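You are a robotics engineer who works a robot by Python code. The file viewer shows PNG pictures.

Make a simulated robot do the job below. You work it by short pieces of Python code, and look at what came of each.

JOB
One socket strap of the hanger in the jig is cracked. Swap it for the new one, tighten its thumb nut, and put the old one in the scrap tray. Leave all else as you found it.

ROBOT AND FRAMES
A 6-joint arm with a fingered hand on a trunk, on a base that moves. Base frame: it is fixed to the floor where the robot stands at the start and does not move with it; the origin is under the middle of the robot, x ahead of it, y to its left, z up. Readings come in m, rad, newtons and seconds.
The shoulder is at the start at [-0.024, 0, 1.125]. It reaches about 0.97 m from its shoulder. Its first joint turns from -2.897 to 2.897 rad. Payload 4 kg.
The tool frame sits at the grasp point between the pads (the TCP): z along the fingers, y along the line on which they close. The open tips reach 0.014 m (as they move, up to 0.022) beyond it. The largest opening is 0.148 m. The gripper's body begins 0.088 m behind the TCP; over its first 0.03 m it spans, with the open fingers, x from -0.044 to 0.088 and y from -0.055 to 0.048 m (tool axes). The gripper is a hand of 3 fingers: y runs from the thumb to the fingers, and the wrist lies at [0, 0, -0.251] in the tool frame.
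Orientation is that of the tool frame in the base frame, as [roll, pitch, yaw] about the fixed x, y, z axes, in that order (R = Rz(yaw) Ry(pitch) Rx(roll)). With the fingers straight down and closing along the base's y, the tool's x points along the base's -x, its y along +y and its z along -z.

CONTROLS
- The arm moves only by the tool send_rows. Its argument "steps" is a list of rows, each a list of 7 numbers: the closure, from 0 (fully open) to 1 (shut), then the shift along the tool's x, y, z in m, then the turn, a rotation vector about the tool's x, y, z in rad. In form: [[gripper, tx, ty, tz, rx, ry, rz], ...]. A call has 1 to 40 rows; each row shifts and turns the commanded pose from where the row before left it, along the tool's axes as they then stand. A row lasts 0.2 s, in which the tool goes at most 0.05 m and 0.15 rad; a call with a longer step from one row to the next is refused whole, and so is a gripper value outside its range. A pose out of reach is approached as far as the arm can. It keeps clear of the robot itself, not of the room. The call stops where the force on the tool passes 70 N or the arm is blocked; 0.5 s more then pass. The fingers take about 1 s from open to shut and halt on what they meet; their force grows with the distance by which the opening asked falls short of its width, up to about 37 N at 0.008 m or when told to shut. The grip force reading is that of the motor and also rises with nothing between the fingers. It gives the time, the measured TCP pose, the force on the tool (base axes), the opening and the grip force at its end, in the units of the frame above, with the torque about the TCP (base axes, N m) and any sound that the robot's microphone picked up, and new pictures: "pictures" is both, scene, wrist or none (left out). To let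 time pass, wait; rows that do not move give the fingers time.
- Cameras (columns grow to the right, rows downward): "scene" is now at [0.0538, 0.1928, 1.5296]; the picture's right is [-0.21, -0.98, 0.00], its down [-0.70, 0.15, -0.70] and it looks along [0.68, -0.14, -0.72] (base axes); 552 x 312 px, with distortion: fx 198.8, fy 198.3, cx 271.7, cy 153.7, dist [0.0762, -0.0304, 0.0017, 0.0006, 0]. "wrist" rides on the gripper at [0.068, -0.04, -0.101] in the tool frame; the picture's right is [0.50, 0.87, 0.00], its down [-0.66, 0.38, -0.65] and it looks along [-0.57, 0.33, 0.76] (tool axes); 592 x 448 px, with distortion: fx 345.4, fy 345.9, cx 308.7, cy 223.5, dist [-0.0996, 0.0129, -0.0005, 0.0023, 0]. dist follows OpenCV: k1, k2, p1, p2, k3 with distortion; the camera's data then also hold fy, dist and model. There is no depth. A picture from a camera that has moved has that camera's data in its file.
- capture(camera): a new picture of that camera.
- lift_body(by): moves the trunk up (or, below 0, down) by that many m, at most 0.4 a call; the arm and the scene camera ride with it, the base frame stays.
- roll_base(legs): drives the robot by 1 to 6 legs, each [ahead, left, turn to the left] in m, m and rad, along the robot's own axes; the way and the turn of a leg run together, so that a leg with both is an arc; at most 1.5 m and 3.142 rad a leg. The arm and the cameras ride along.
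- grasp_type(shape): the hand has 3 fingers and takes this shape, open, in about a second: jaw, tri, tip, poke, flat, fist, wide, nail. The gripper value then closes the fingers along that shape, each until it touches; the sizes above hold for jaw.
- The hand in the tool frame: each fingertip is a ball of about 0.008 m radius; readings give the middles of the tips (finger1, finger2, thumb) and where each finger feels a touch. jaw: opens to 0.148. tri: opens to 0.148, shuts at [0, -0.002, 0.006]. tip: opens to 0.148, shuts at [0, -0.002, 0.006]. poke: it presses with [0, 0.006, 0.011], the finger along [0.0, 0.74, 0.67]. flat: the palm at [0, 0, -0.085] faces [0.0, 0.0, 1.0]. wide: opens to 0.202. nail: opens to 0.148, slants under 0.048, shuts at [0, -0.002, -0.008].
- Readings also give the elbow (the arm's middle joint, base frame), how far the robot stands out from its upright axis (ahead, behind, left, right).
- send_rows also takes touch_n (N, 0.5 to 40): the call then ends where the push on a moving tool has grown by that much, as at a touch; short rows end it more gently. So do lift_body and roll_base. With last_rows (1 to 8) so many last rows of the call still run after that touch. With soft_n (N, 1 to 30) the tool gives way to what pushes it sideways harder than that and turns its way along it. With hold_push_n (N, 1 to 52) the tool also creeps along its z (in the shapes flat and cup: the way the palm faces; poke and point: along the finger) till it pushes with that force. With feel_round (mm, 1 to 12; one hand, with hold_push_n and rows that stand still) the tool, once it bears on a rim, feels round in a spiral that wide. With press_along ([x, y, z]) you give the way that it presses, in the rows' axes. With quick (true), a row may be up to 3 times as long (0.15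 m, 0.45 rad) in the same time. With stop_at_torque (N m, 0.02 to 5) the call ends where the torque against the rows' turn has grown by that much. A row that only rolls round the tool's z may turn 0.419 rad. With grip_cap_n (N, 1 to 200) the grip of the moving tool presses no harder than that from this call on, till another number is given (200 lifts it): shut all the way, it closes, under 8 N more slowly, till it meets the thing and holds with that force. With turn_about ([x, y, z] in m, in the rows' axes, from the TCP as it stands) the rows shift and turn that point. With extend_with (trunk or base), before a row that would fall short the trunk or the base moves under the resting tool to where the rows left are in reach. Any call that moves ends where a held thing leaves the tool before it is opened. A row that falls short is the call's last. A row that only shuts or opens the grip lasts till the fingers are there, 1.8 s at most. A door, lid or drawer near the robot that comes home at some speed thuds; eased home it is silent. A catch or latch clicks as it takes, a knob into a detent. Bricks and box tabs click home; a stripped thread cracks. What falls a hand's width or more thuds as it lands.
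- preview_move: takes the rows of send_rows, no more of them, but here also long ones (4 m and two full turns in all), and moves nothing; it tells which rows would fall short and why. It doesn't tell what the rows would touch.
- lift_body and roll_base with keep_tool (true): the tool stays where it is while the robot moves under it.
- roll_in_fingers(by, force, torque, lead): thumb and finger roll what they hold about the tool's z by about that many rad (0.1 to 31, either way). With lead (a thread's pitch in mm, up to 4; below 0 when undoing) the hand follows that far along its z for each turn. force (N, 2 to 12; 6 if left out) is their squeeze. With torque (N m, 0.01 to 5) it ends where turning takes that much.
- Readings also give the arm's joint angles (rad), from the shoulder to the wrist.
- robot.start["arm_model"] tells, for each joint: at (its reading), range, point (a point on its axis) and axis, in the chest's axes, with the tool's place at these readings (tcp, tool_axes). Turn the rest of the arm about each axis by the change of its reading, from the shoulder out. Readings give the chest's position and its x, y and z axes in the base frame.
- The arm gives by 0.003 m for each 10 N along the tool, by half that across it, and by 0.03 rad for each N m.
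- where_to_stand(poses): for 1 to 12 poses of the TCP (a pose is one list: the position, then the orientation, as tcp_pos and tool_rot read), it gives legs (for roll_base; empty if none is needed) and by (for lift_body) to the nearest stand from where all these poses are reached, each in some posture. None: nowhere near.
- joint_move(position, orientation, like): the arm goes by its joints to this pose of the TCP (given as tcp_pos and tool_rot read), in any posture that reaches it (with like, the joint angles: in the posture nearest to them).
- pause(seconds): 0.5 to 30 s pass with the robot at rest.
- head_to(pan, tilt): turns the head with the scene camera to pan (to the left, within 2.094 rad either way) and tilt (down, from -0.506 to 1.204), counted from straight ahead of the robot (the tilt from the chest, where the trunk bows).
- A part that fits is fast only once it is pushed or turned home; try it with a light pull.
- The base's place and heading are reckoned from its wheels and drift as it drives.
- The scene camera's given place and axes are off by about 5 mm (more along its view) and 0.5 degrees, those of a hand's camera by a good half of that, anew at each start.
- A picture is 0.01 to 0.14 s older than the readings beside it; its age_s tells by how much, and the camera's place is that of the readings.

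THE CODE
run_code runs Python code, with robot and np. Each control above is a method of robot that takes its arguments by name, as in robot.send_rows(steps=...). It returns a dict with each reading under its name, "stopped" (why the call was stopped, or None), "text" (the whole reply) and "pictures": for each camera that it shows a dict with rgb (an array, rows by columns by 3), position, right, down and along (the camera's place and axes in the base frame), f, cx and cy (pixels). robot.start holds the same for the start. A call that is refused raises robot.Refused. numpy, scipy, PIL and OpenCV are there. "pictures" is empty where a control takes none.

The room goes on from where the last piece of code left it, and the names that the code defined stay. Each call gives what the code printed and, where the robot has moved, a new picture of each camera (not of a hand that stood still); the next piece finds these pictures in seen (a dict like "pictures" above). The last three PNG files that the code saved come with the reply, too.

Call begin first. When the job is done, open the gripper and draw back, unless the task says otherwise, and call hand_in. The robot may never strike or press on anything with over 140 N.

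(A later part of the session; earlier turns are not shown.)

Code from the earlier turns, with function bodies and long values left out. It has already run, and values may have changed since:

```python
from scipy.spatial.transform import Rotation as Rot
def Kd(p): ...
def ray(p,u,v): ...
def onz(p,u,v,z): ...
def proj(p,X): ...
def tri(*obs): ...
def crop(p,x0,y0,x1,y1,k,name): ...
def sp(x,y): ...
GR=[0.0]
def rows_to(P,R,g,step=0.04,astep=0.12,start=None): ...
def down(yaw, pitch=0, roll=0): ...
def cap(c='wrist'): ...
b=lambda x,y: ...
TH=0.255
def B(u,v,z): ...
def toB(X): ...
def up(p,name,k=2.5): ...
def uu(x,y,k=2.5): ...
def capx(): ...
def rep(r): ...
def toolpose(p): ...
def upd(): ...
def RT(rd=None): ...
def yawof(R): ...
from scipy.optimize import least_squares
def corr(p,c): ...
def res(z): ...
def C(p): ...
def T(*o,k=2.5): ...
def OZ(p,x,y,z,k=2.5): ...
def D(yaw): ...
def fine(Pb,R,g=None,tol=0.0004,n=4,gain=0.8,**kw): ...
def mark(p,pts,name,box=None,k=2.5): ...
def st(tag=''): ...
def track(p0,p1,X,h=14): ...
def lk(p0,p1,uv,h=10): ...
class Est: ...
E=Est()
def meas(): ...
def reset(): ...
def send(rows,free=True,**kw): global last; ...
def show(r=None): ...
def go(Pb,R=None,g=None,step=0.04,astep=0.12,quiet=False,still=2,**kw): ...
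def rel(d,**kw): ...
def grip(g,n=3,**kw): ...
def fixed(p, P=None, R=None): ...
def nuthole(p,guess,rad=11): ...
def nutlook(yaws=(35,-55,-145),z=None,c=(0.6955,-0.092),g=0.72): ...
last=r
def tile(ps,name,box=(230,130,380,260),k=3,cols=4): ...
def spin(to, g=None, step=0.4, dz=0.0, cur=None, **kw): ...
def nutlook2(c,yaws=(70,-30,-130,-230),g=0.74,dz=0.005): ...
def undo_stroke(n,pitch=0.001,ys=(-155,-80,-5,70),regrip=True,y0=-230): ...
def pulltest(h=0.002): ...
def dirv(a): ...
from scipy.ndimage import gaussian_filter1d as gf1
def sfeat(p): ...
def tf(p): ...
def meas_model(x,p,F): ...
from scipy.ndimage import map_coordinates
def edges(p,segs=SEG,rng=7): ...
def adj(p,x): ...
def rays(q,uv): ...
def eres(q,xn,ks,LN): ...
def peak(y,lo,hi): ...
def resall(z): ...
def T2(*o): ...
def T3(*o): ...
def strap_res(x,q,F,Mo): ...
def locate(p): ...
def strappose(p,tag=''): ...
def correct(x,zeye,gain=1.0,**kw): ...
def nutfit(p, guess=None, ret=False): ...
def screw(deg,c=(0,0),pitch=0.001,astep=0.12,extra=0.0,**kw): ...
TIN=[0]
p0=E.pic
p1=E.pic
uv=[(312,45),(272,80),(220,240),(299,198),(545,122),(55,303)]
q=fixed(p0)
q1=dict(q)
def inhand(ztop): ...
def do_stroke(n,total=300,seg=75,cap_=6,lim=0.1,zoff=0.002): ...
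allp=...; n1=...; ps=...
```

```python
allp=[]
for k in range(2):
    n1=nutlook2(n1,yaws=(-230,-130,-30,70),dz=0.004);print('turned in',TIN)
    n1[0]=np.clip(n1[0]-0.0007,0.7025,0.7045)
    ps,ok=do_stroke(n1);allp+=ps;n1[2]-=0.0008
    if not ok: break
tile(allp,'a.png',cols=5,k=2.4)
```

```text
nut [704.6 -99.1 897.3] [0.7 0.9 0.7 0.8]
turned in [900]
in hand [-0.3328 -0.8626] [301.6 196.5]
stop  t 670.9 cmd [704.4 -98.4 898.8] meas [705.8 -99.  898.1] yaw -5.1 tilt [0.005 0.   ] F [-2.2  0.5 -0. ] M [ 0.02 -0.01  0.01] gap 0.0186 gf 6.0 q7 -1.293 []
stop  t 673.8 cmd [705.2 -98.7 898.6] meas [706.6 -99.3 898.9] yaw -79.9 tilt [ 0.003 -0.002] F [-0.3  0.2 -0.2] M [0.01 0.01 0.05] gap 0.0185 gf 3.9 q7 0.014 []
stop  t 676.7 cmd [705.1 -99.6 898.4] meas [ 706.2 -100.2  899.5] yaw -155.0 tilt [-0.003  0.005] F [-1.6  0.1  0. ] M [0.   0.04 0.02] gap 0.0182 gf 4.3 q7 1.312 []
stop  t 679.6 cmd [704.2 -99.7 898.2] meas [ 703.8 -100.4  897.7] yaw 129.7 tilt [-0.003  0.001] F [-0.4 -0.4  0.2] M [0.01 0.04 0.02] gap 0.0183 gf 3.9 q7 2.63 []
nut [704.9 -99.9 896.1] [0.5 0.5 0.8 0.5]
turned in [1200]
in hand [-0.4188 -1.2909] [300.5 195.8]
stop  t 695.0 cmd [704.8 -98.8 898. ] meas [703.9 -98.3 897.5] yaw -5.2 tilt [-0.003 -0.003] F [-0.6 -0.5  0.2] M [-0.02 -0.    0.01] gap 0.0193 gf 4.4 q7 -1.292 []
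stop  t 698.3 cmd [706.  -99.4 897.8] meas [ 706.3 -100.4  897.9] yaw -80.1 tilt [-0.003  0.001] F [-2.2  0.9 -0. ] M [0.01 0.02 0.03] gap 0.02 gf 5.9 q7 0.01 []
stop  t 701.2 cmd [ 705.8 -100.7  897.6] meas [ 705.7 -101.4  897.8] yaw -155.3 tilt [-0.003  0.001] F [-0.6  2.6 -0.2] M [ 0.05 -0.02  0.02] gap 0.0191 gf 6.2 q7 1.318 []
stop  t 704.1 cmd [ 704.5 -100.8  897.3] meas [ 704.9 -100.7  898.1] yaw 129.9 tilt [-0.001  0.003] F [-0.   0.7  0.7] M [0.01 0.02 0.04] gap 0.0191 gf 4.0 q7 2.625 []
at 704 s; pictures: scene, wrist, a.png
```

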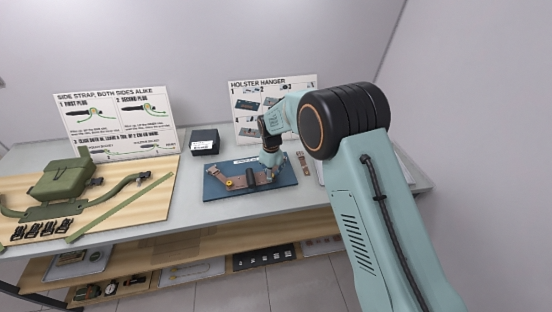

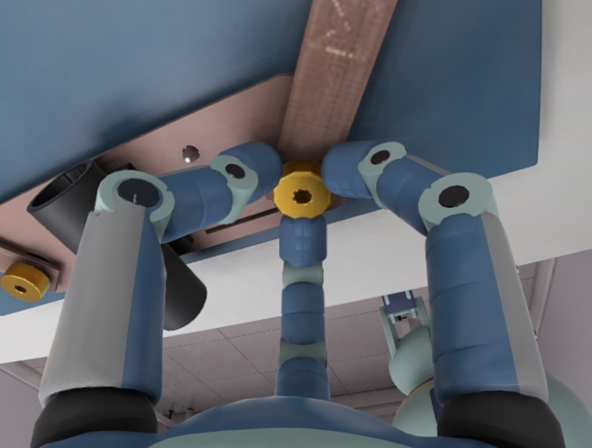

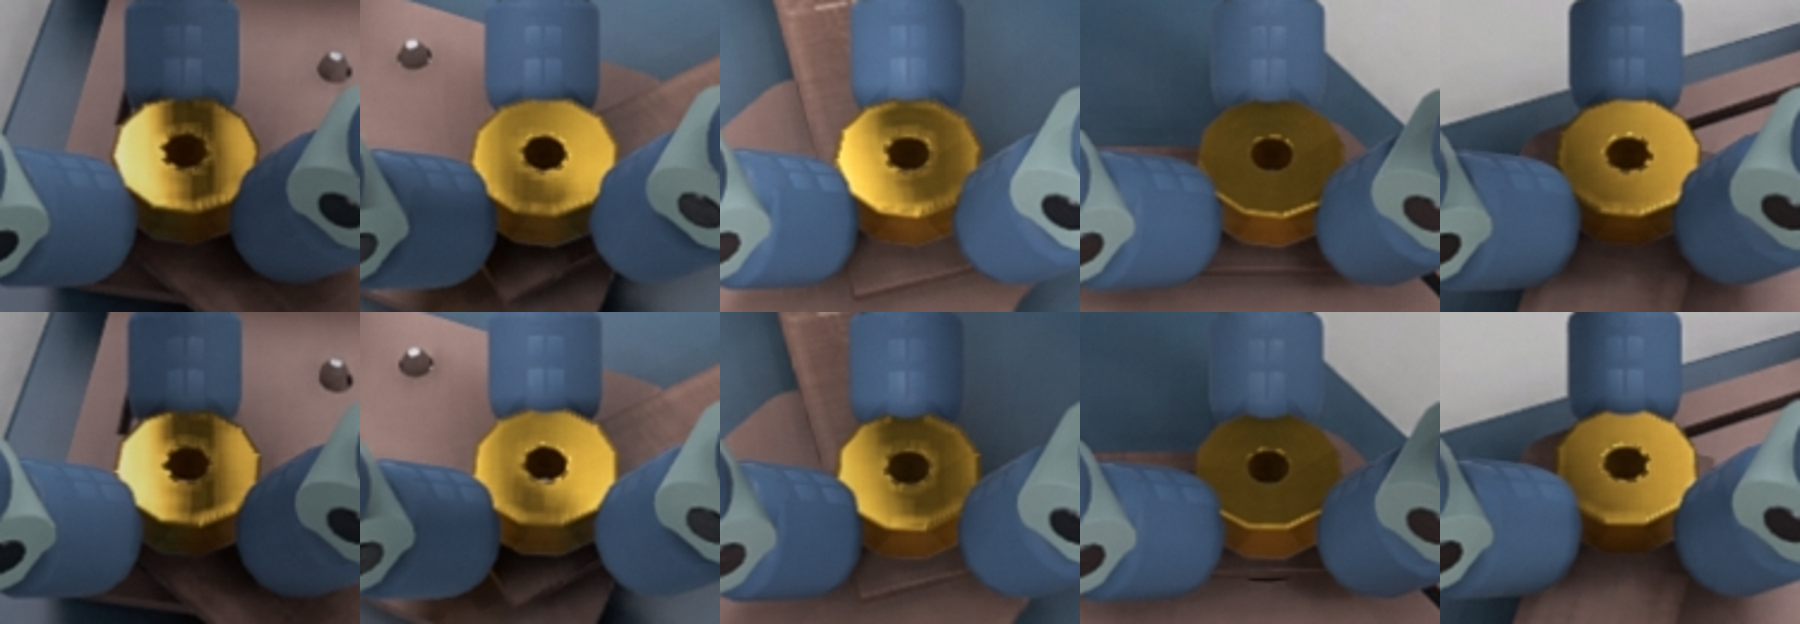

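```python
n1=nutlook2(n1,yaws=(-230,-130,-30,70),dz=0.005);print('turned in',TIN)
n1[0]-=0.0004
go((n1[0],n1[1],0.8976),D(70),0.78,step=0.001,touch_n=3)
send([[1,0,0,0,0,0,0]]*4,grip_cap_n=6,free=False)
grip(1.0,n=4,grip_cap_n=10,free=False)
c,h=inhand(n1[2]);print(c*1000,h);c=np.clip(c,-0.0015,0.0015)*0.7
ps=[E.pic];prev=0
for i in range(12):
    r=screw(25,c=c,pitch=0.0005);show();ps.append(E.pic);TIN[0]+=25
    mz=r['moment'][2]
    if r['stopped'] or mz>0.12 or (mz>0.08 and prev>0.06) or np.linalg.norm(toB(r['mean force'])[:2])>5.5: break
    prev=mz
print(TIN)
tile(ps,'a.png',cols=5,k=2.4)
```

```text
nut [ 704.7 -100.1  895.2] [0.7 0.9 0.2 1.3]
turned in [1500]
stop  t 715.0 cmd [ 704.2 -100.   897.6] meas [704.1 -99.7 897.7] yaw 69.7 tilt [-0.004  0.   ] F [-0.2 -0.   0.7] M [-0.01 -0.04  0.05] gap 0.0333 gf 0.0 q7 -2.602 []
stop  t 717.4 cmd [ 704.2 -100.   897.6] meas [ 704.2 -100.   897.7] yaw 69.7 tilt [-0.003 -0.   ] F [ 0.5 -0.6  1.1] M [ 0.01 -0.01  0.01] gap 0.0182 gf 9.2 q7 -2.602 []
[-1.0647 -0.0905] (np.float64(302.3938838158701), np.float64(197.57907949198207))
stop  t 718.9 cmd [704.  -99.8 897.6] meas [704.2 -99.5 898.2] yaw 44.9 tilt [-0.001 -0.004] F [-0.7 -0.7  0.1] M [-0.06 -0.02  0.  ] gap 0.0183 gf 10.1 q7 -2.166 []
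stop  t 720.4 cmd [703.8 -99.5 897.5] meas [704.6 -99.9 897.5] yaw 20.1 tilt [ 0.004 -0.001] F [-0.5 -2.  -0.1] M [-0.05  0.04  0.03] gap 0.0185 gf 9.7 q7 -1.733 []
stop  t 721.9 cmd [703.8 -99.2 897.5] meas [703.8 -99.2 898.2] yaw -5.0 tilt [ 0.004 -0.002] F [-0.2 -0.1 -0.6] M [-0.03  0.02  0.01] gap 0.0185 gf 9.5 q7 -1.295 []
stop  t 723.4 cmd [703.9 -98.9 897.5] meas [704.2 -99.2 897.6] yaw -30.1 tilt [-0.004 -0.   ] F [-3.5 -1.5 -0.5] M [-0.03  0.05  0.04] gap 0.0185 gf 10.0 q7 -0.86 []
stop  t 725.0 cmd [704.2 -98.6 897.4] meas [704.6 -99.  897.2] yaw -55.0 tilt [-0.003  0.   ] F [-0.7 -0.4  0. ] M [-0.02  0.05  0.02] gap 0.0187 gf 10.0 q7 -0.424 []
stop  t 726.5 cmd [704.5 -98.5 897.4] meas [703.6 -97.6 897.5] yaw -80.1 tilt [-0.003 -0.005] F [-1.8 -2.  -0.3] M [0.   0.04 0.03] gap 0.019 gf 10.0 q7 0.023 []
stop  t 728.0 cmd [704.8 -98.6 897.4] meas [705.3 -98.1 898.2] yaw -104.8 tilt [-0.002 -0.   ] F [-1.5 -0.5 -1.6] M [-0.04 -0.01  0.04] gap 0.0192 gf 9.9 q7 0.449 []
stop  t 729.5 cmd [705.1 -98.8 897.3] meas [705.6 -98.2 897.7] yaw -129.8 tilt [-0.004  0.   ] F [-2.5  0.2 -0.1] M [0.01 0.04 0.09] gap 0.0192 gf 9.4 q7 0.883 []
stop  t 731.0 cmd [705.2 -99.  897.3] meas [705.7 -98.  897.3] yaw -154.7 tilt [-0.002 -0.002] F [-2.8 -0.5  0.1] M [0.03 0.07 0.2 ] gap 0.0186 gf 9.7 q7 1.318 []
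[1725]
at 731 s; pictures: scene, wrist, a.png
```

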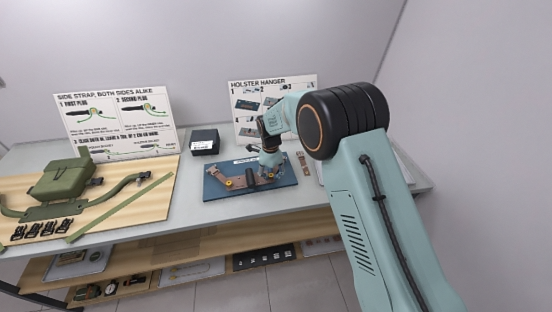

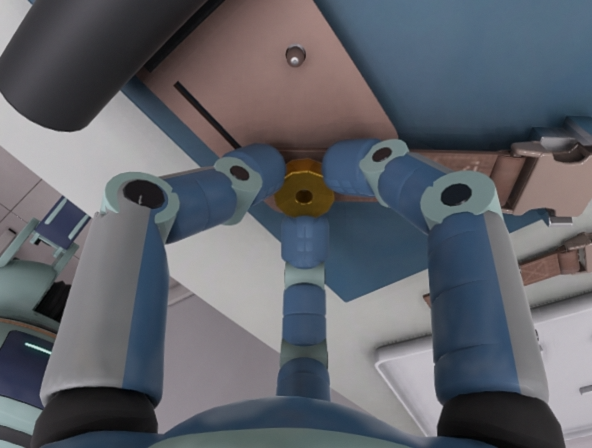

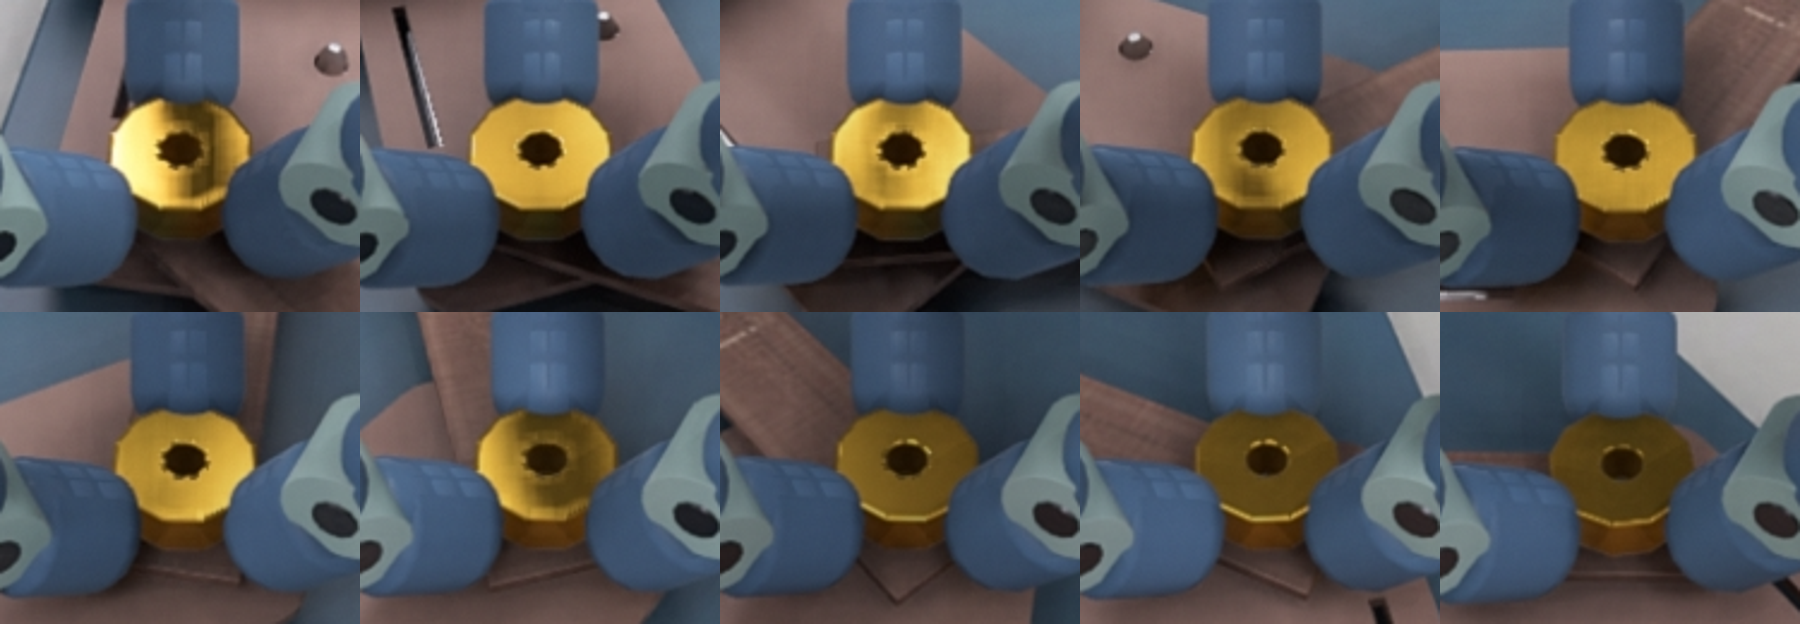

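```python
rel((-0.0005,0,0),free=False)
grip(1.0,n=4,grip_cap_n=20,free=False)
grip(1.0,n=6,grip_cap_n=36,free=False);print(last['fingertips'],last.get('touch'))
def tq(n=4):
    return np.mean([robot.pause(seconds=0.5)['moment'][2] for i in range(n)])
ps=[E.pic];print('tq',tq())
for i in range(7):
    r=screw(6,c=c,pitch=0,astep=0.04);show();ps.append(E.pic);TIN[0]+=6
    m=tq();print('   tq %.3f'%m,r['fingertips'])
    if r['stopped'] or m>0.32 or np.linalg.norm(toB(r['mean force'])[:2])>5.5: break
tile(ps,'a.png',cols=4,k=3)
```

```text
stop  t 731.9 cmd [704.7 -99.  897.3] meas [705.7 -98.1 897.3] yaw -154.7 tilt [-0.003 -0.002] F [-3.2 -0.  -0.1] M [0.09 0.09 0.22] gap 0.0185 gf 10.0 q7 1.318 []
stop  t 732.9 cmd [704.7 -99.  897.3] meas [705.2 -99.3 897.6] yaw -154.5 tilt [-0.004  0.003] F [-2.8 -0.8 -0.1] M [0.11 0.11 0.28] gap 0.0181 gf 19.7 q7 1.311 []
stop  t 734.2 cmd [704.7 -99.  897.3] meas [705.6 -99.8 897.9] yaw -154.7 tilt [-0.002  0.001] F [-2.4 -1.7  0. ] M [0.08 0.06 0.08] gap 0.0181 gf 36.1 q7 1.318 []
[[0.0117, 0.01, 0.0045], [-0.0137, 0.0079, 0.0041], [0.001, -0.0154, 0.0057]] [[0.0091, 0.0065, 0.0038], [-0.0115, 0.0044, 0.0049], [0.0003, -0.012, 0.0059]]
tq 0.0425
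stop  t 737.6 cmd [704.8 -99.1 897.3] meas [705.6 -99.9 897.3] yaw -160.8 tilt [-0.004  0.001] F [-4.  -3.5  0. ] M [0.02 0.   0.05] gap 0.0183 gf 35.5 q7 1.422 []
   tq 0.103 [[0.0142, 0.0085, 0.0055], [-0.0134, 0.0095, 0.0048], [0.001, -0.0154, 0.0057]]
stop  t 740.9 cmd [704.8 -99.2 897.3] meas [ 704.6 -100.3  898.4] yaw -166.9 tilt [0.003 0.004] F [-1.8 -2.9 -1.6] M [ 0.04 -0.    0.16] gap 0.0183 gf 36.1 q7 1.525 []
   tq 0.128 [[0.0142, 0.0085, 0.0055], [-0.0131, 0.0076, 0.0049], [0.0001, -0.0156, 0.0062]]
stop  t 744.2 cmd [704.8 -99.3 897.3] meas [704.6 -99.6 898. ] yaw -172.6 tilt [-0.001  0.009] F [-3.5 -3.  -0.1] M [ 0.05 -0.    0.18] gap 0.0183 gf 36.3 q7 1.618 []
   tq 0.165 [[0.0142, 0.0085, 0.0055], [-0.0138, 0.0067, 0.0055], [0.0001, -0.0156, 0.0062]]
stop stopped in row 6: the held thing left the tool; the commanded pose is  t 747.8 cmd [706.8 -92.7 904.7] meas [706.8 -92.7 904.7] yaw -178.8 tilt [0.01  0.007] F [2.1 9.4 5.3] M [ 0.01  0.02 -0.03] gap 0.0069 gf 31.4 q7 1.74 []
   tq -0.023 [[0.0071, -0.0002, 0.0051], [-0.0083, -0.0034, 0.0051], [0.0001, -0.0156, 0.0062]]
at 750 s; pictures: scene, wrist, a.png
```

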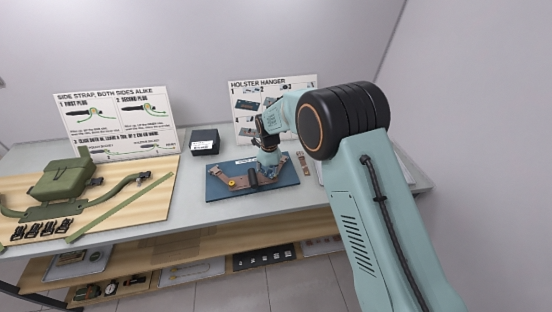

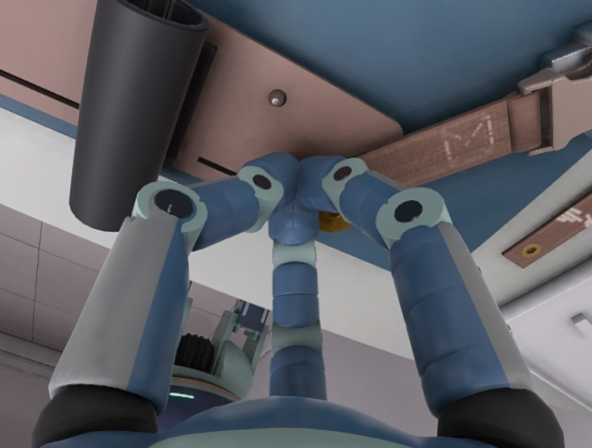

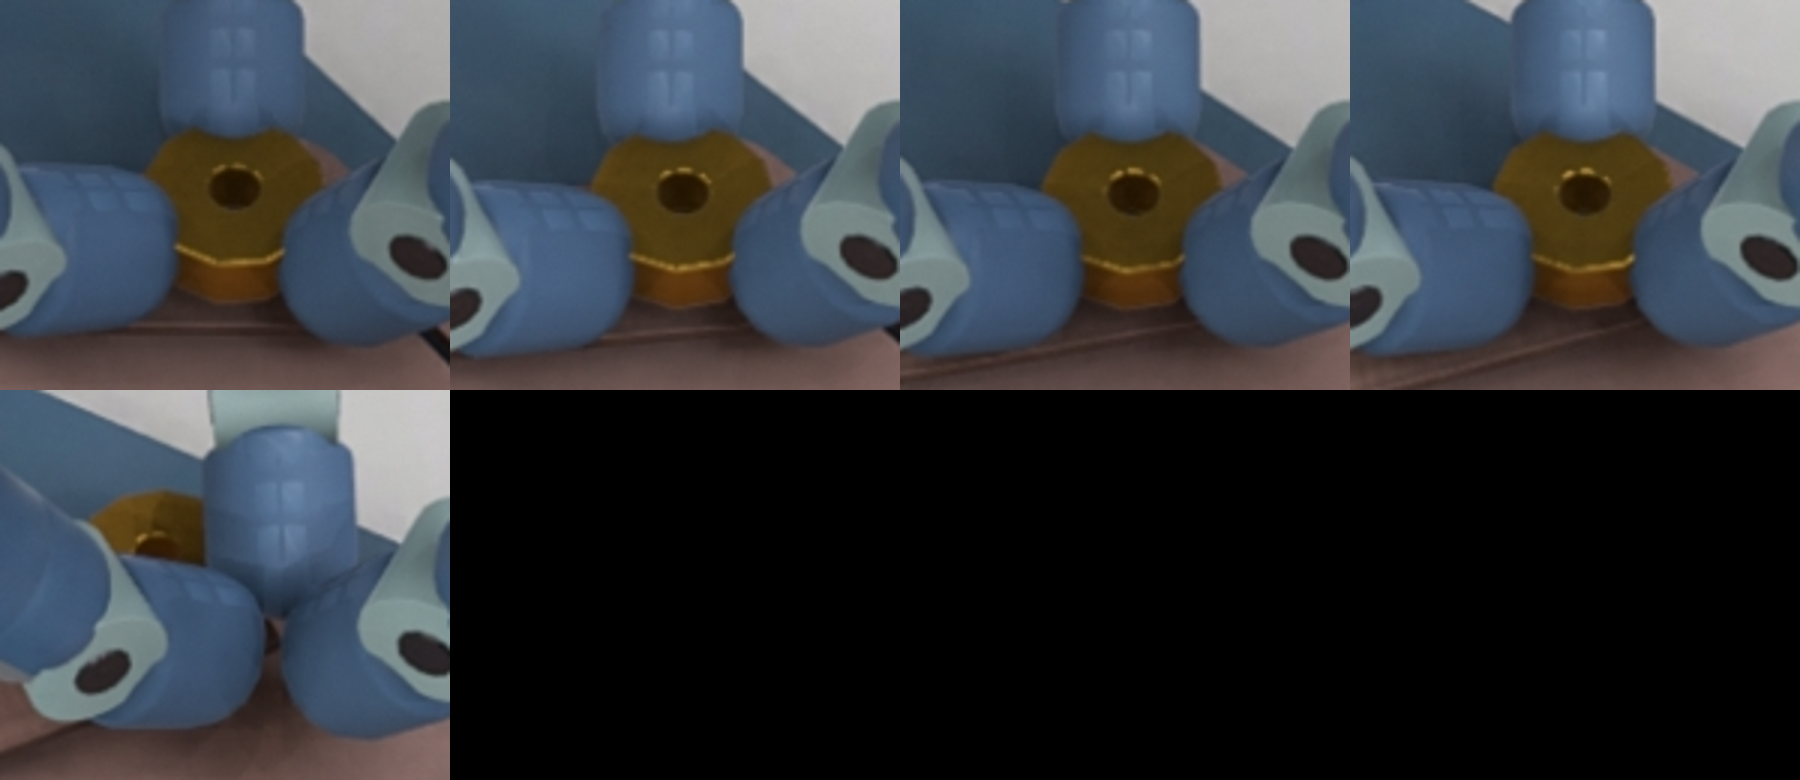

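```python
rel((0,0.002,0.006),step=0.002,grip_cap_n=6)
rel((0,0,0.02),step=0.005)
grip(0.3)
go((0.71,-0.11,0.95),D(-210),0.0,still=4);K1=fixed(E.pic);up(K1,'a.png')
go((0.71,-0.11,0.95),D(-120),0.0);K2=fixed(E.pic);up(K2,'b.png')
go((0.71,-0.11,0.95),D(-30),0.0);K3=fixed(E.pic);up(K3,'c.png')
```

```text
stop  t 751.5 cmd [706.4 -91.6 908.7] meas [706.  -92.4 906.8] yaw -178.7 tilt [0.009 0.006] F [-0.1 -0.   0.3] M [ 0.02 -0.01 -0.02] gap 0.0001 gf 6.6 q7 1.742 []
stop  t 753.0 cmd [706.1 -92.  928.2] meas [705.6 -92.9 927.1] yaw -178.7 tilt [0.008 0.005] F [-0.3 -0.1 -0.2] M [ 0.05 -0.01  0.01] gap 0.0001 gf 6.0 q7 1.742 []
stop  t 754.4 cmd [706.1 -92.  928.2] meas [705.6 -92.9 927.2] yaw -178.7 tilt [0.008 0.005] F [-0.2 -0.   0. ] M [-0.02  0.04  0.01] gap 0.1014 gf 0.0 q7 1.742 []
stop  t 756.3 cmd [ 709.7 -110.6  950. ] meas [ 709.1 -111.7  950. ] yaw 150.1 tilt [ 0.    -0.003] F [-0.1 -0.   0.3] M [-0.03  0.02  0.01] gap 0.1476 gf 0.1 q7 2.253 []
stop  t 759.6 cmd [ 710.2 -109.6  949.5] meas [ 710.5 -108.9  948.5] yaw -120.0 tilt [-0.003  0.001] F [ 0.4 -0.2  0.1] M [ 0.01 -0.    0.  ] gap 0.1476 gf 0.1 q7 0.686 []
stop  t 762.9 cmd [ 710.2 -110.2  949.5] meas [ 710.7 -110.5  948.6] yaw -29.7 tilt [-0.002  0.003] F [ 0.  -0.   0.3] M [0.   0.   0.02] gap 0.1476 gf 0.0 q7 -0.892 []
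at 763 s; pictures: scene, wrist, a.png, b.png, c.png
```

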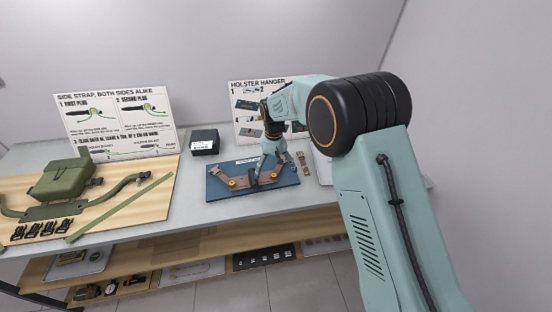

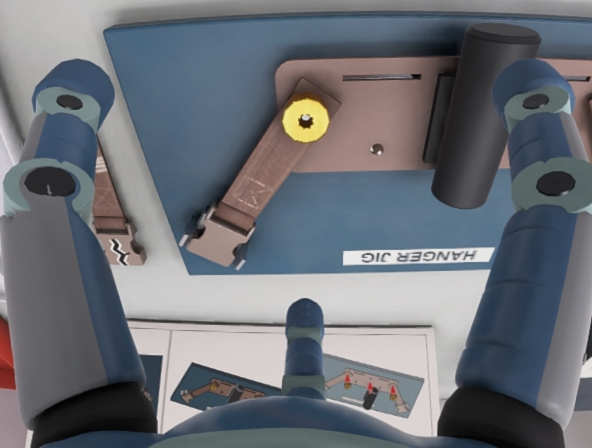

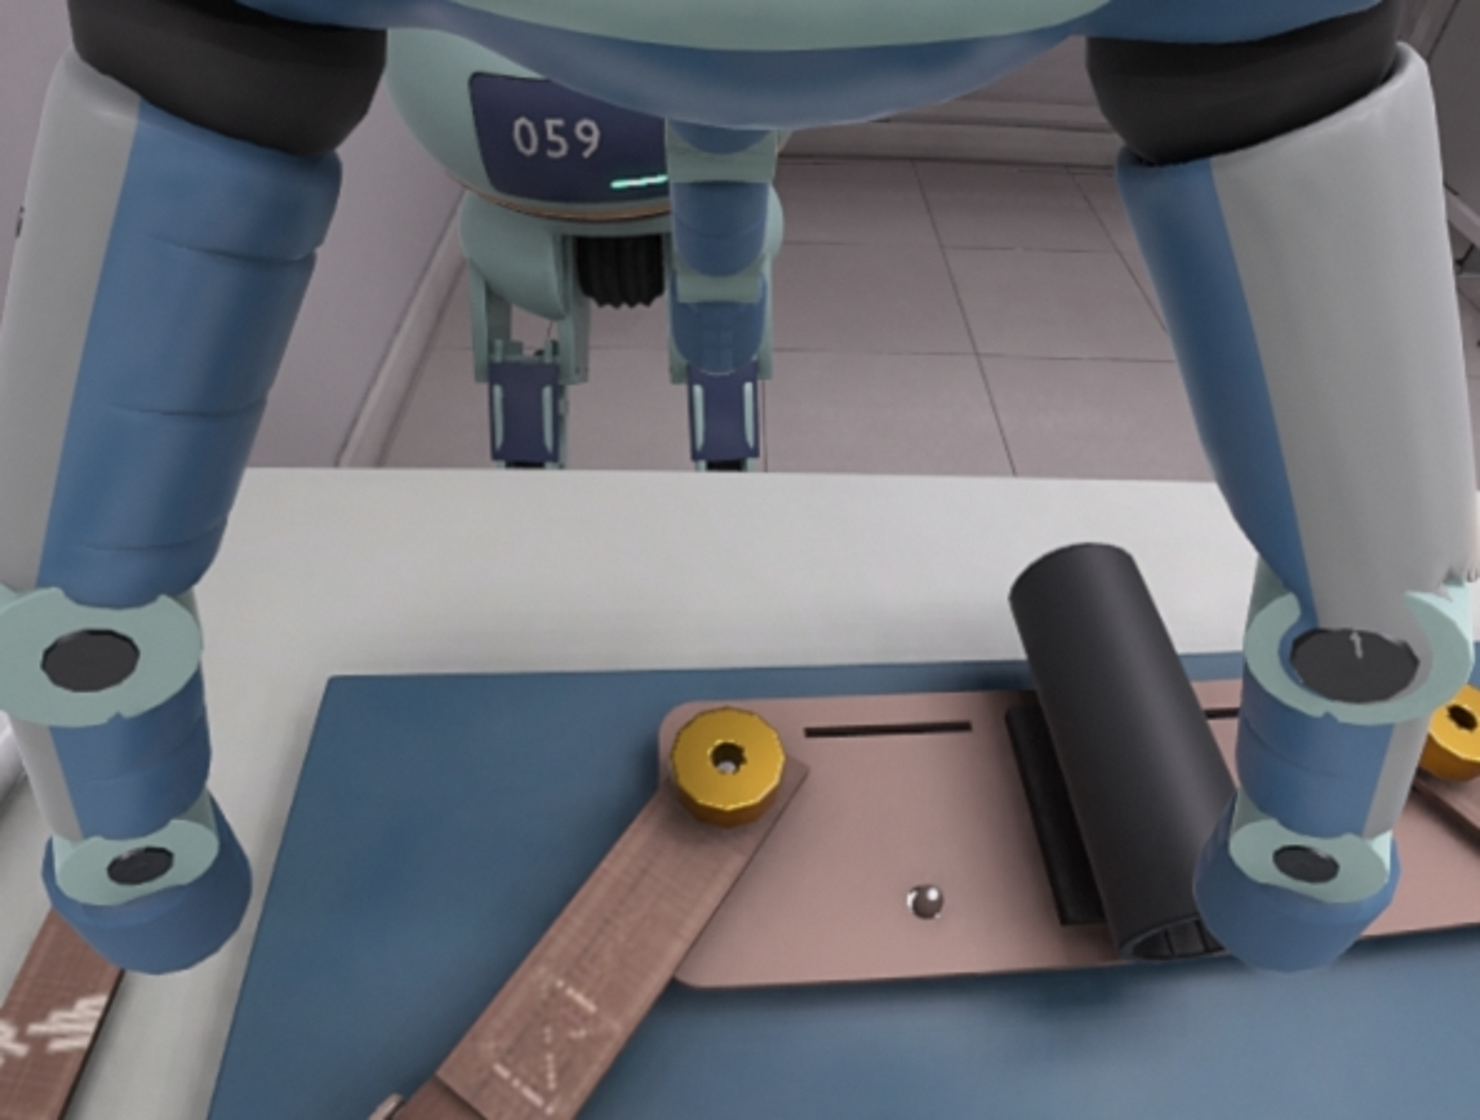

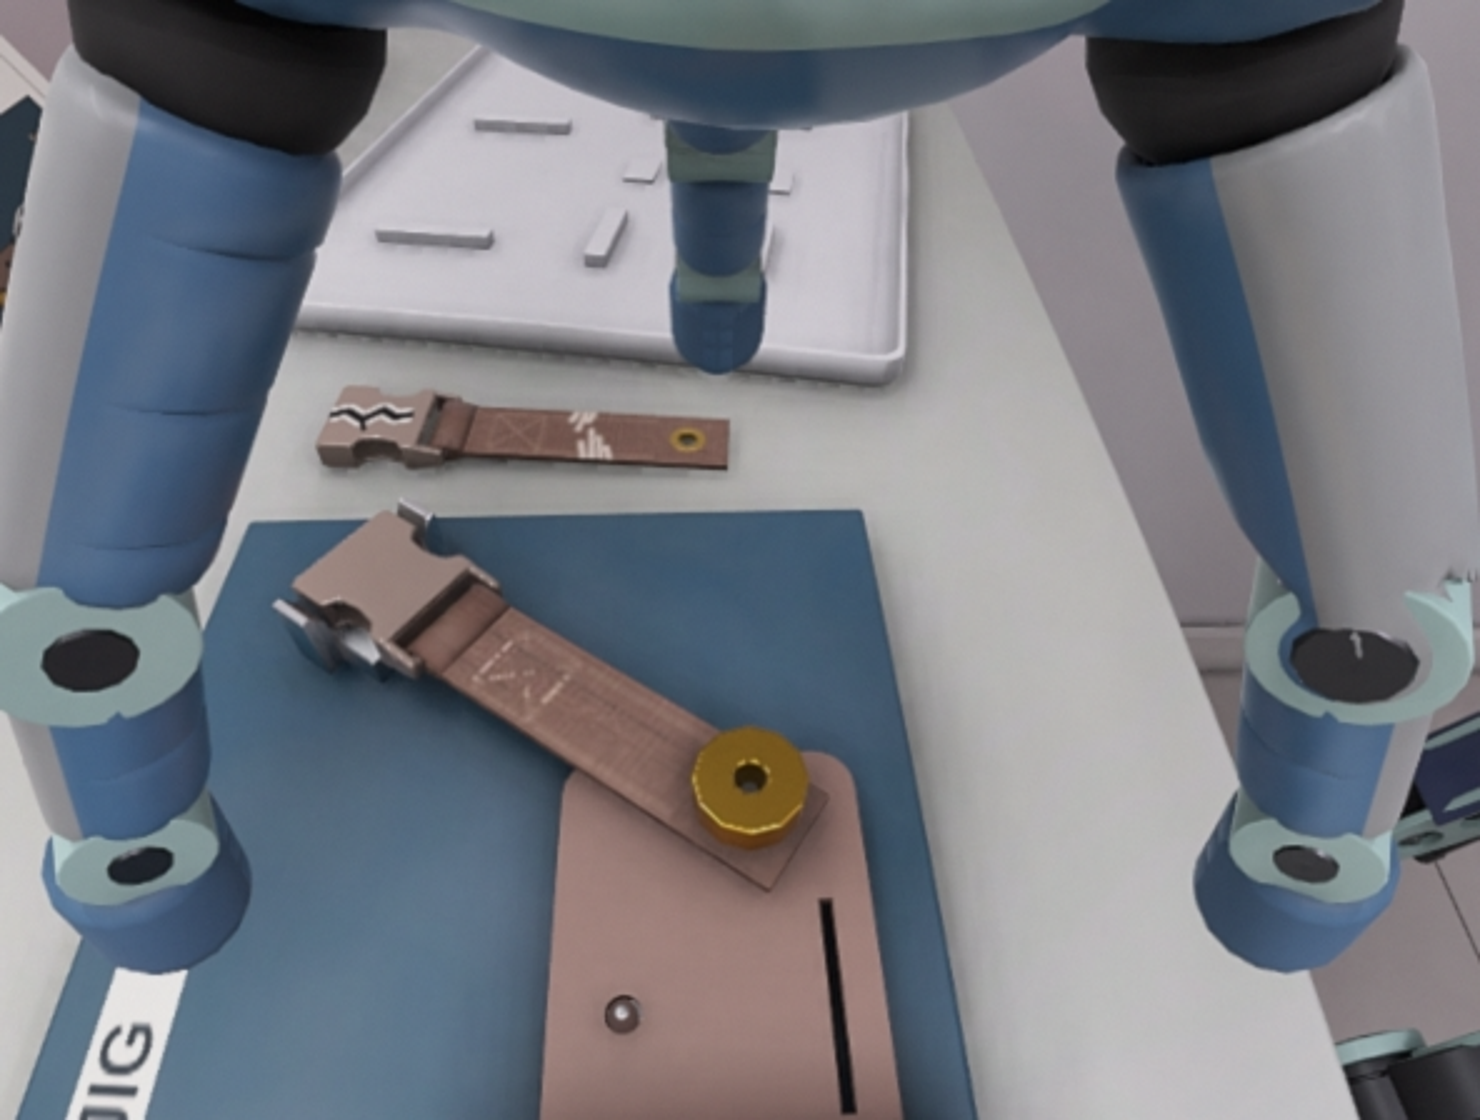

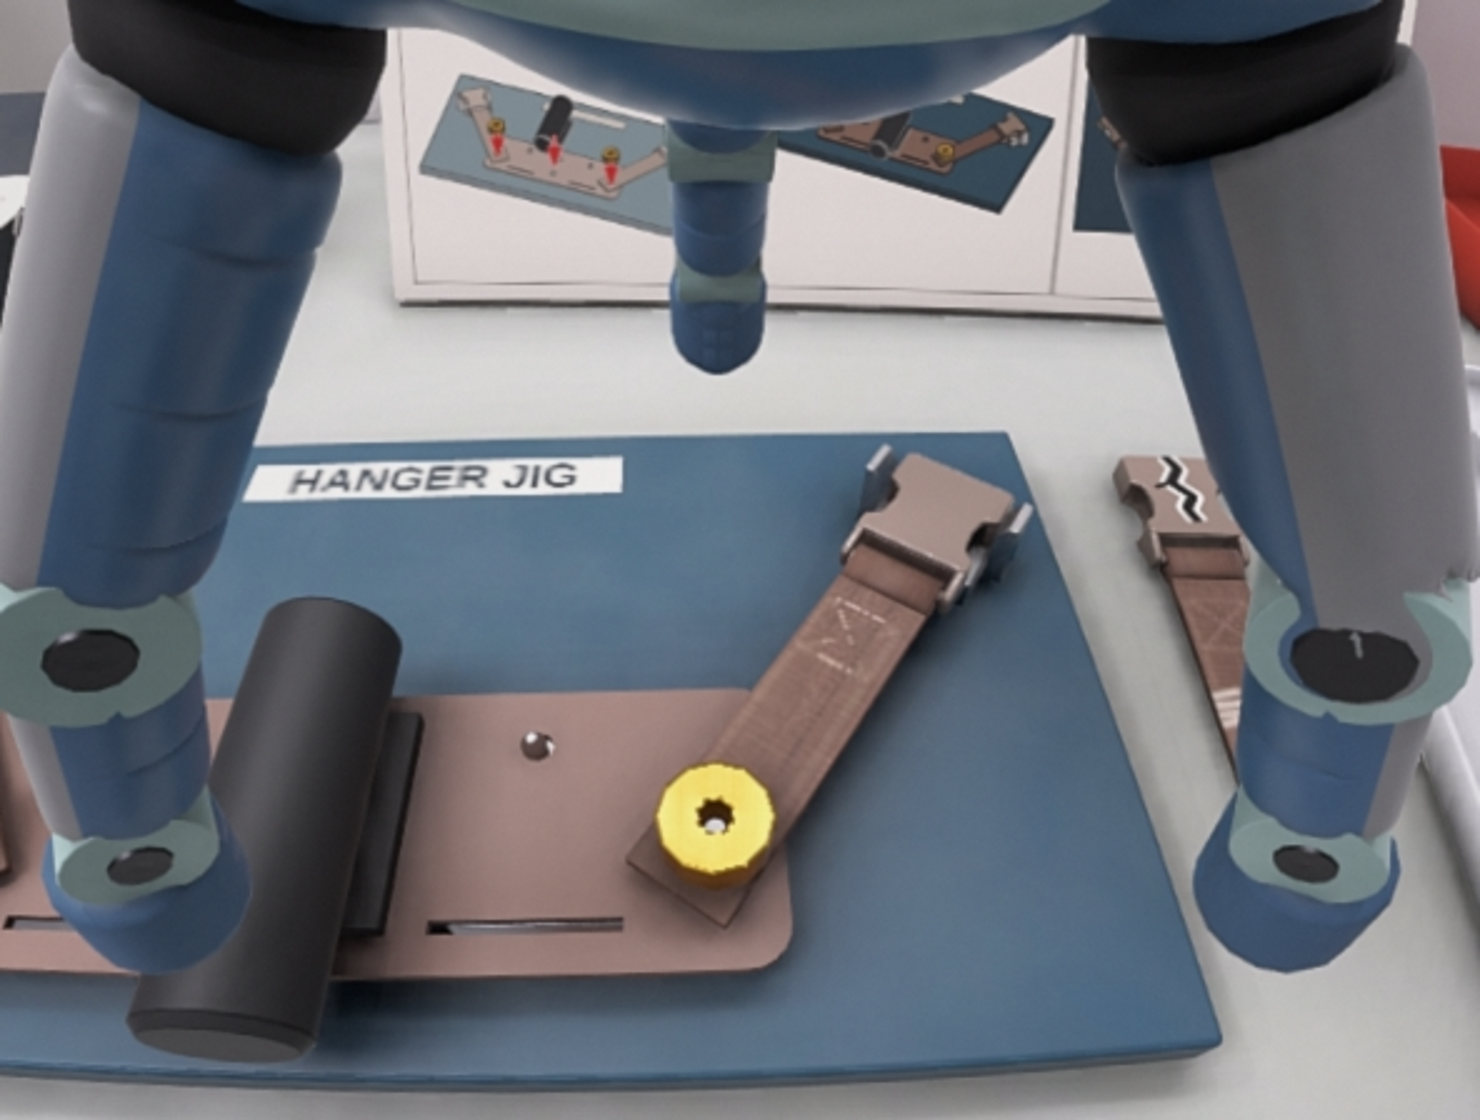

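```python
n1,e=T((K1,728,757),(K2,750,776),(K3,715,816));print('nut',n1,e)
print('jFR',T((K1,329,678),(K2,862,511),(K3,1221,1040)),'jBR',T((K2,251,522),(K3,1008,432)))
go((n1[0],n1[1],0.93),D(-30),0.72,quiet=True)
go((n1[0],n1[1],0.900),D(-30),0.72,step=0.006,quiet=True)
n1[2]=0.8945
n1=nutlook2(n1,yaws=(-200,-110,-20,70),dz=0.0055)
spin(0);go((n1[0]-0.0003,n1[1],0.8995),D(0),0.76)
def phase(p,zt=0.8947,dbg=False):
    q=C(fixed(p));h=nuthole(p,(303,196));c0=onz(q,*h,zt)
    im=p['rgb'].astype(float);ye=(im[...,0]+im[...,1])/2-im[...,2]
    R=toolpose(p)[1];fw=R.apply([-0.866,0.5,0]);a0=np.arctan2(fw[1],fw[0])
    rs=np.arange(0.0095,0.0140,0.0001);A=[];b_=[];an=[]
    for rel_ in list(range(28,96,2))+list(range(-94,-26,2))+list(range(160,202,2)):
        a=a0+np.radians(rel_);X=c0+rs[:,None]*np.array([np.cos(a),np.sin(a),0])
        uv=proj(q,X);pr=map_coordinates(ye,[uv[:,1],uv[:,0]],order=1)
        g=-gf1(pr,2.5,order=1);i=peak(g,4,len(rs)-4)
        grp=[28<=rel_<96,rel_<0,rel_>150]
        t=np.radians(rel_-(np.array([62,-62,180])@grp))
        A.append([np.cos(12*(a-TH)),np.sin(12*(a-TH)),*map(float,grp),*(np.array(grp,float)*t)]);b_.append(rs[0]+i*0.0001)
    A=np.array(A);b_=np.array(b_)*1000
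    f=least_squares(lambda x:A@x-b_,np.linalg.lstsq(A,b_,rcond=None)[0],loss='soft_l1',f_scale=0.08)
    return round(np.degrees(np.arctan2(f.x[1],f.x[0]))/12,1),round(np.hypot(*f.x[:2]),3),np.round(h,1)
print(phase(E.pic));tile([E.pic],'a.png',cols=1,k=6)
```

```text
nut [ 0.7034 -0.1095  0.8957] [1.2 1.1 0.6]
jFR (array([ 0.6649, -0.2135,  0.8658]), array([0.2, 0.3, 0.2])) jBR (array([ 0.8525, -0.2092,  0.866 ]), array([1., 1.]))
nut [ 703.3 -110.   895.1] [0.5 0.9 0.6 1.2]
stop  t 777.7 cmd [ 702.9 -109.7  899.5] meas [ 702.9 -109.   899.5] yaw -0.1 tilt [ 0.002 -0.001] F [ 0.4  0.  -0.1] M [ 0.02  0.01 -0.01] gap 0.0347 gf 0.1 q7 -1.403 []
(np.float64(-1.0), np.float64(0.154), array([301.8, 191.1]))
at 778 s; pictures: scene, wrist, a.png
```

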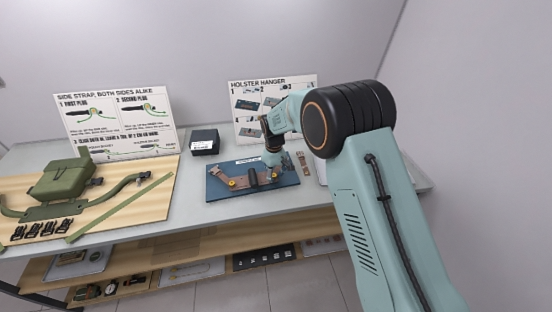

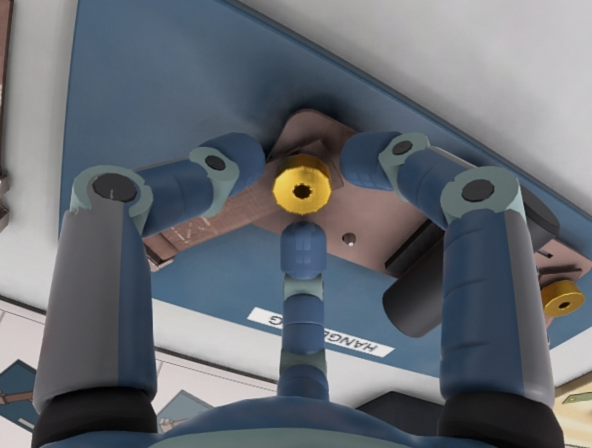

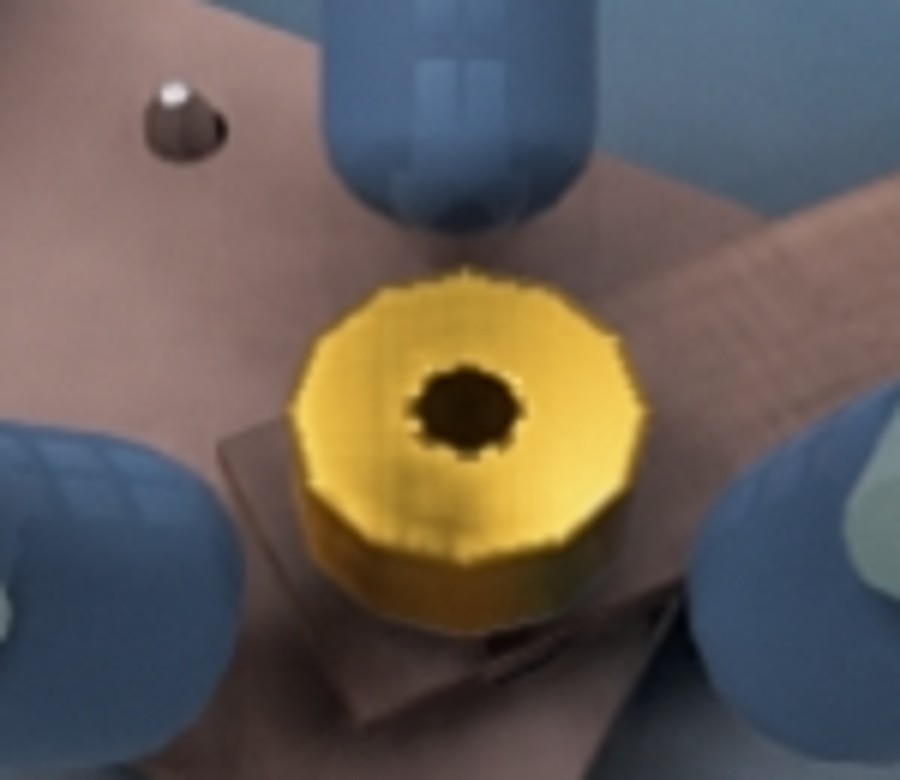

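```python
go((0.7032,-0.1098,0.8985),D(-10),0.78,quiet=True)
go((0.7032,-0.1098,0.8945),D(-10),0.78,step=0.0008,touch_n=2.5);print(last.get('touch'),phase(E.pic))
grip(1.0,n=5,grip_cap_n=6,free=False);print(last['fingertips'],last.get('touch'),phase(E.pic));ps=[E.pic]
grip(1.0,n=5,grip_cap_n=12,free=False);print(last['fingertips'],last.get('touch'),phase(E.pic));ps.append(E.pic)
grip(1.0,n=5,grip_cap_n=20,free=False);print(last['fingertips'],last.get('touch'),phase(E.pic));ps.append(E.pic)
tile(ps,'a.png',cols=3,k=4)
```

```text
stop  t 780.4 cmd [ 703.4 -109.8  894.5] meas [ 704.1 -109.6  894.5] yaw -9.8 tilt [0.    0.001] F [-0.3 -0.2  0.2] M [-0.02 -0.06  0.01] gap 0.0319 gf 0.0 q7 -1.23 []
None (np.float64(-0.5), np.float64(0.139), array([301.9, 199.2]))
stop  t 782.2 cmd [ 703.4 -109.8  894.5] meas [ 703.6 -110.1  894.6] yaw -9.7 tilt [0.001 0.001] F [ 0.6 -0.2  0.8] M [ 0.03 -0.02  0.05] gap 0.0196 gf 5.8 q7 -1.234 []
[[0.015, 0.0099, 0.0056], [-0.0165, 0.0113, 0.0068], [-0.0004, -0.0182, 0.0054]] [[0.0099, 0.0054, 0.008], [-0.0163, 0.0064, 0.0123], [0.0025, -0.012, 0.006]] (np.float64(-1.1), np.float64(0.158), array([303. , 198.5]))
stop  t 783.3 cmd [ 703.4 -109.8  894.5] meas [ 703.4 -109.9  894.7] yaw -9.6 tilt [0.001 0.003] F [ 0.5 -0.2  0.5] M [ 0.08 -0.01  0.12] gap 0.0193 gf 11.9 q7 -1.237 []
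[[0.014, 0.009, 0.0053], [-0.0165, 0.0113, 0.0068], [-0.0004, -0.0169, 0.006]] [[0.0107, 0.0065, 0.0086], [-0.0158, 0.0069, 0.0145], [0.001, -0.0124, 0.0062]] (np.float64(-1.7), np.float64(0.161), array([303. , 198.4]))
stop  t 784.4 cmd [ 703.4 -109.8  894.5] meas [ 704.5 -109.   894.5] yaw -9.5 tilt [-0.001  0.005] F [ 0.6 -0.   0.6] M [0.13 0.08 0.2 ] gap 0.0189 gf 20.2 q7 -1.244 []
[[0.014, 0.009, 0.0053], [-0.0143, 0.0103, 0.0057], [-0.0004, -0.0169, 0.006]] [[0.0116, 0.0092, 0.0116], [-0.0161, 0.0074, 0.0135], [0.0006, -0.012, 0.006]] (np.float64(-1.7), np.float64(0.157), array([303.3, 198.4]))
at 784 s; pictures: scene, wrist, a.png
```

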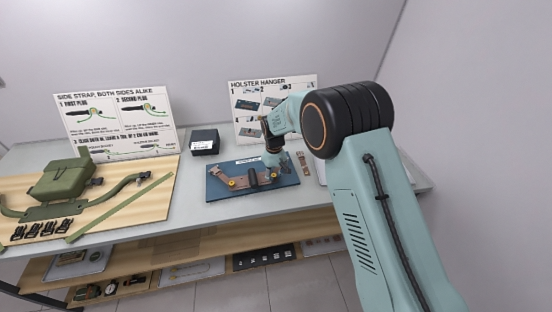

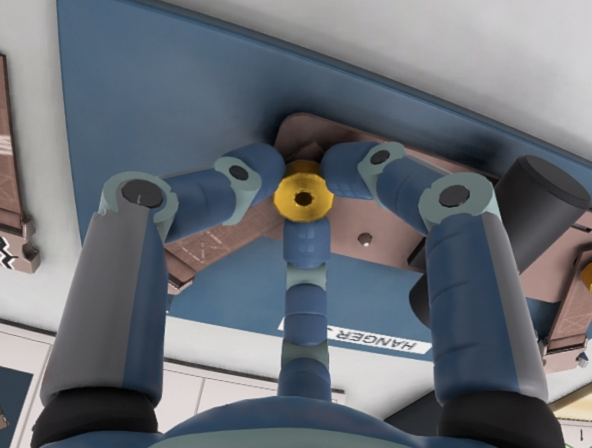

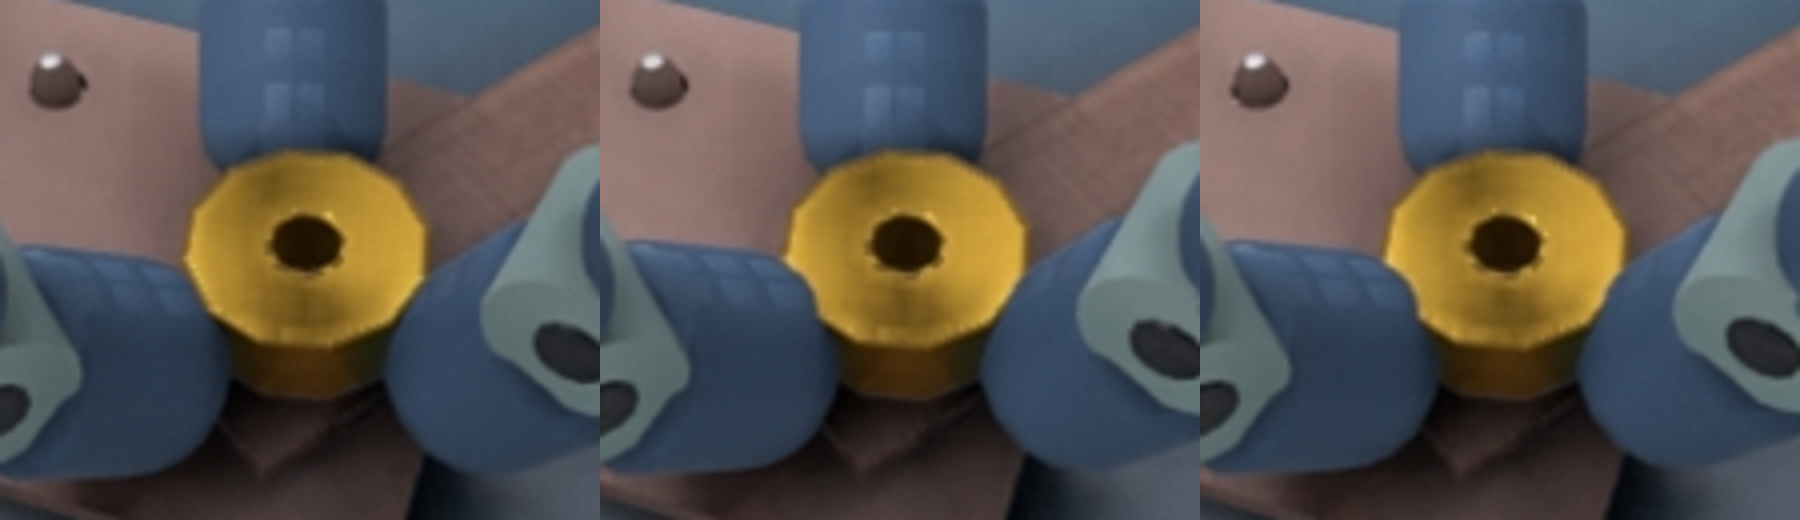

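```python
grip(0.78,n=3,grip_cap_n=6,free=False)
go((0.7032,-0.1098,0.8966),D(-10),0.78,step=0.0008);print(last.get('touch'),phase(E.pic))
grip(1.0,n=5,grip_cap_n=6,free=False);print(last['fingertips'],last.get('touch'),phase(E.pic));ps=[E.pic]
grip(1.0,n=5,grip_cap_n=12,free=False);print(last['fingertips'],last.get('touch'),phase(E.pic));ps.append(E.pic)
grip(1.0,n=5,grip_cap_n=20,free=False);print(last['fingertips'],last.get('touch'),phase(E.pic));ps.append(E.pic)
print(tq())
tile(ps,'a.png',cols=3,k=4)
```

```text
stop  t 785.8 cmd [ 703.4 -109.8  894.5] meas [ 703.3 -110.   893.5] yaw -9.8 tilt [-0.    -0.002] F [-0.   0.1  0.1] M [ 0.01 -0.01  0.04] gap 0.032 gf 0.1 q7 -1.23 []
stop  t 786.9 cmd [ 703.1 -109.6  896.6] meas [ 702.4 -108.7  896.8] yaw -9.9 tilt [ 0.001 -0.   ] F [ 0.2  0.  -0.4] M [-0.   -0.01  0.02] gap 0.032 gf 0.0 q7 -1.23 []
None (np.float64(-0.6), np.float64(0.151), array([302.5, 195.8]))
stop  t 788.7 cmd [ 703.1 -109.6  896.6] meas [ 702.7 -110.1  897.5] yaw -9.7 tilt [ 0.004 -0.   ] F [0.2 0.  0.4] M [ 0.   -0.07  0.08] gap 0.0169 gf 5.9 q7 -1.234 []
[[0.0151, 0.0079, 0.0057], [-0.0161, 0.0107, 0.007], [0.001, -0.0168, 0.0076]] [[0.0096, 0.006, 0.0056], [-0.0168, 0.007, 0.0147], [0.0007, -0.0125, 0.0069]] (np.float64(-1.4), np.float64(0.145), array([302.7, 195.3]))
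stop  t 789.8 cmd [ 703.1 -109.6  896.6] meas [ 702.9 -109.8  897.5] yaw -9.6 tilt [0.005 0.   ] F [0.6 0.3 0.7] M [ 0.05 -0.1   0.13] gap 0.017 gf 11.7 q7 -1.236 []
[[0.0137, 0.0082, 0.0056], [-0.0161, 0.0107, 0.007], [0.001, -0.0168, 0.0076]] [[0.0099, 0.0052, 0.0057], [-0.0167, 0.0064, 0.016], [0.0007, -0.0117, 0.0074]] (np.float64(-1.0), np.float64(0.154), array([302.2, 194.9]))
stop  t 790.9 cmd [ 703.1 -109.6  896.6] meas [ 703.8 -108.1  897.1] yaw -9.4 tilt [0.006 0.002] F [ 0.6  1.1 -0.2] M [ 0.12 -0.17  0.25] gap 0.017 gf 20.2 q7 -1.241 []
[[0.0136, 0.0078, 0.005], [-0.0149, 0.0106, 0.0057], [0.0004, -0.0172, 0.0058]] [[0.0091, 0.0054, 0.0064], [-0.0154, 0.0068, 0.0156], [0.0012, -0.0118, 0.0059]] (np.float64(-1.2), np.float64(0.14), array([301.8, 195.5]))
0.2825
at 793 s; pictures: scene, wrist, a.png
```

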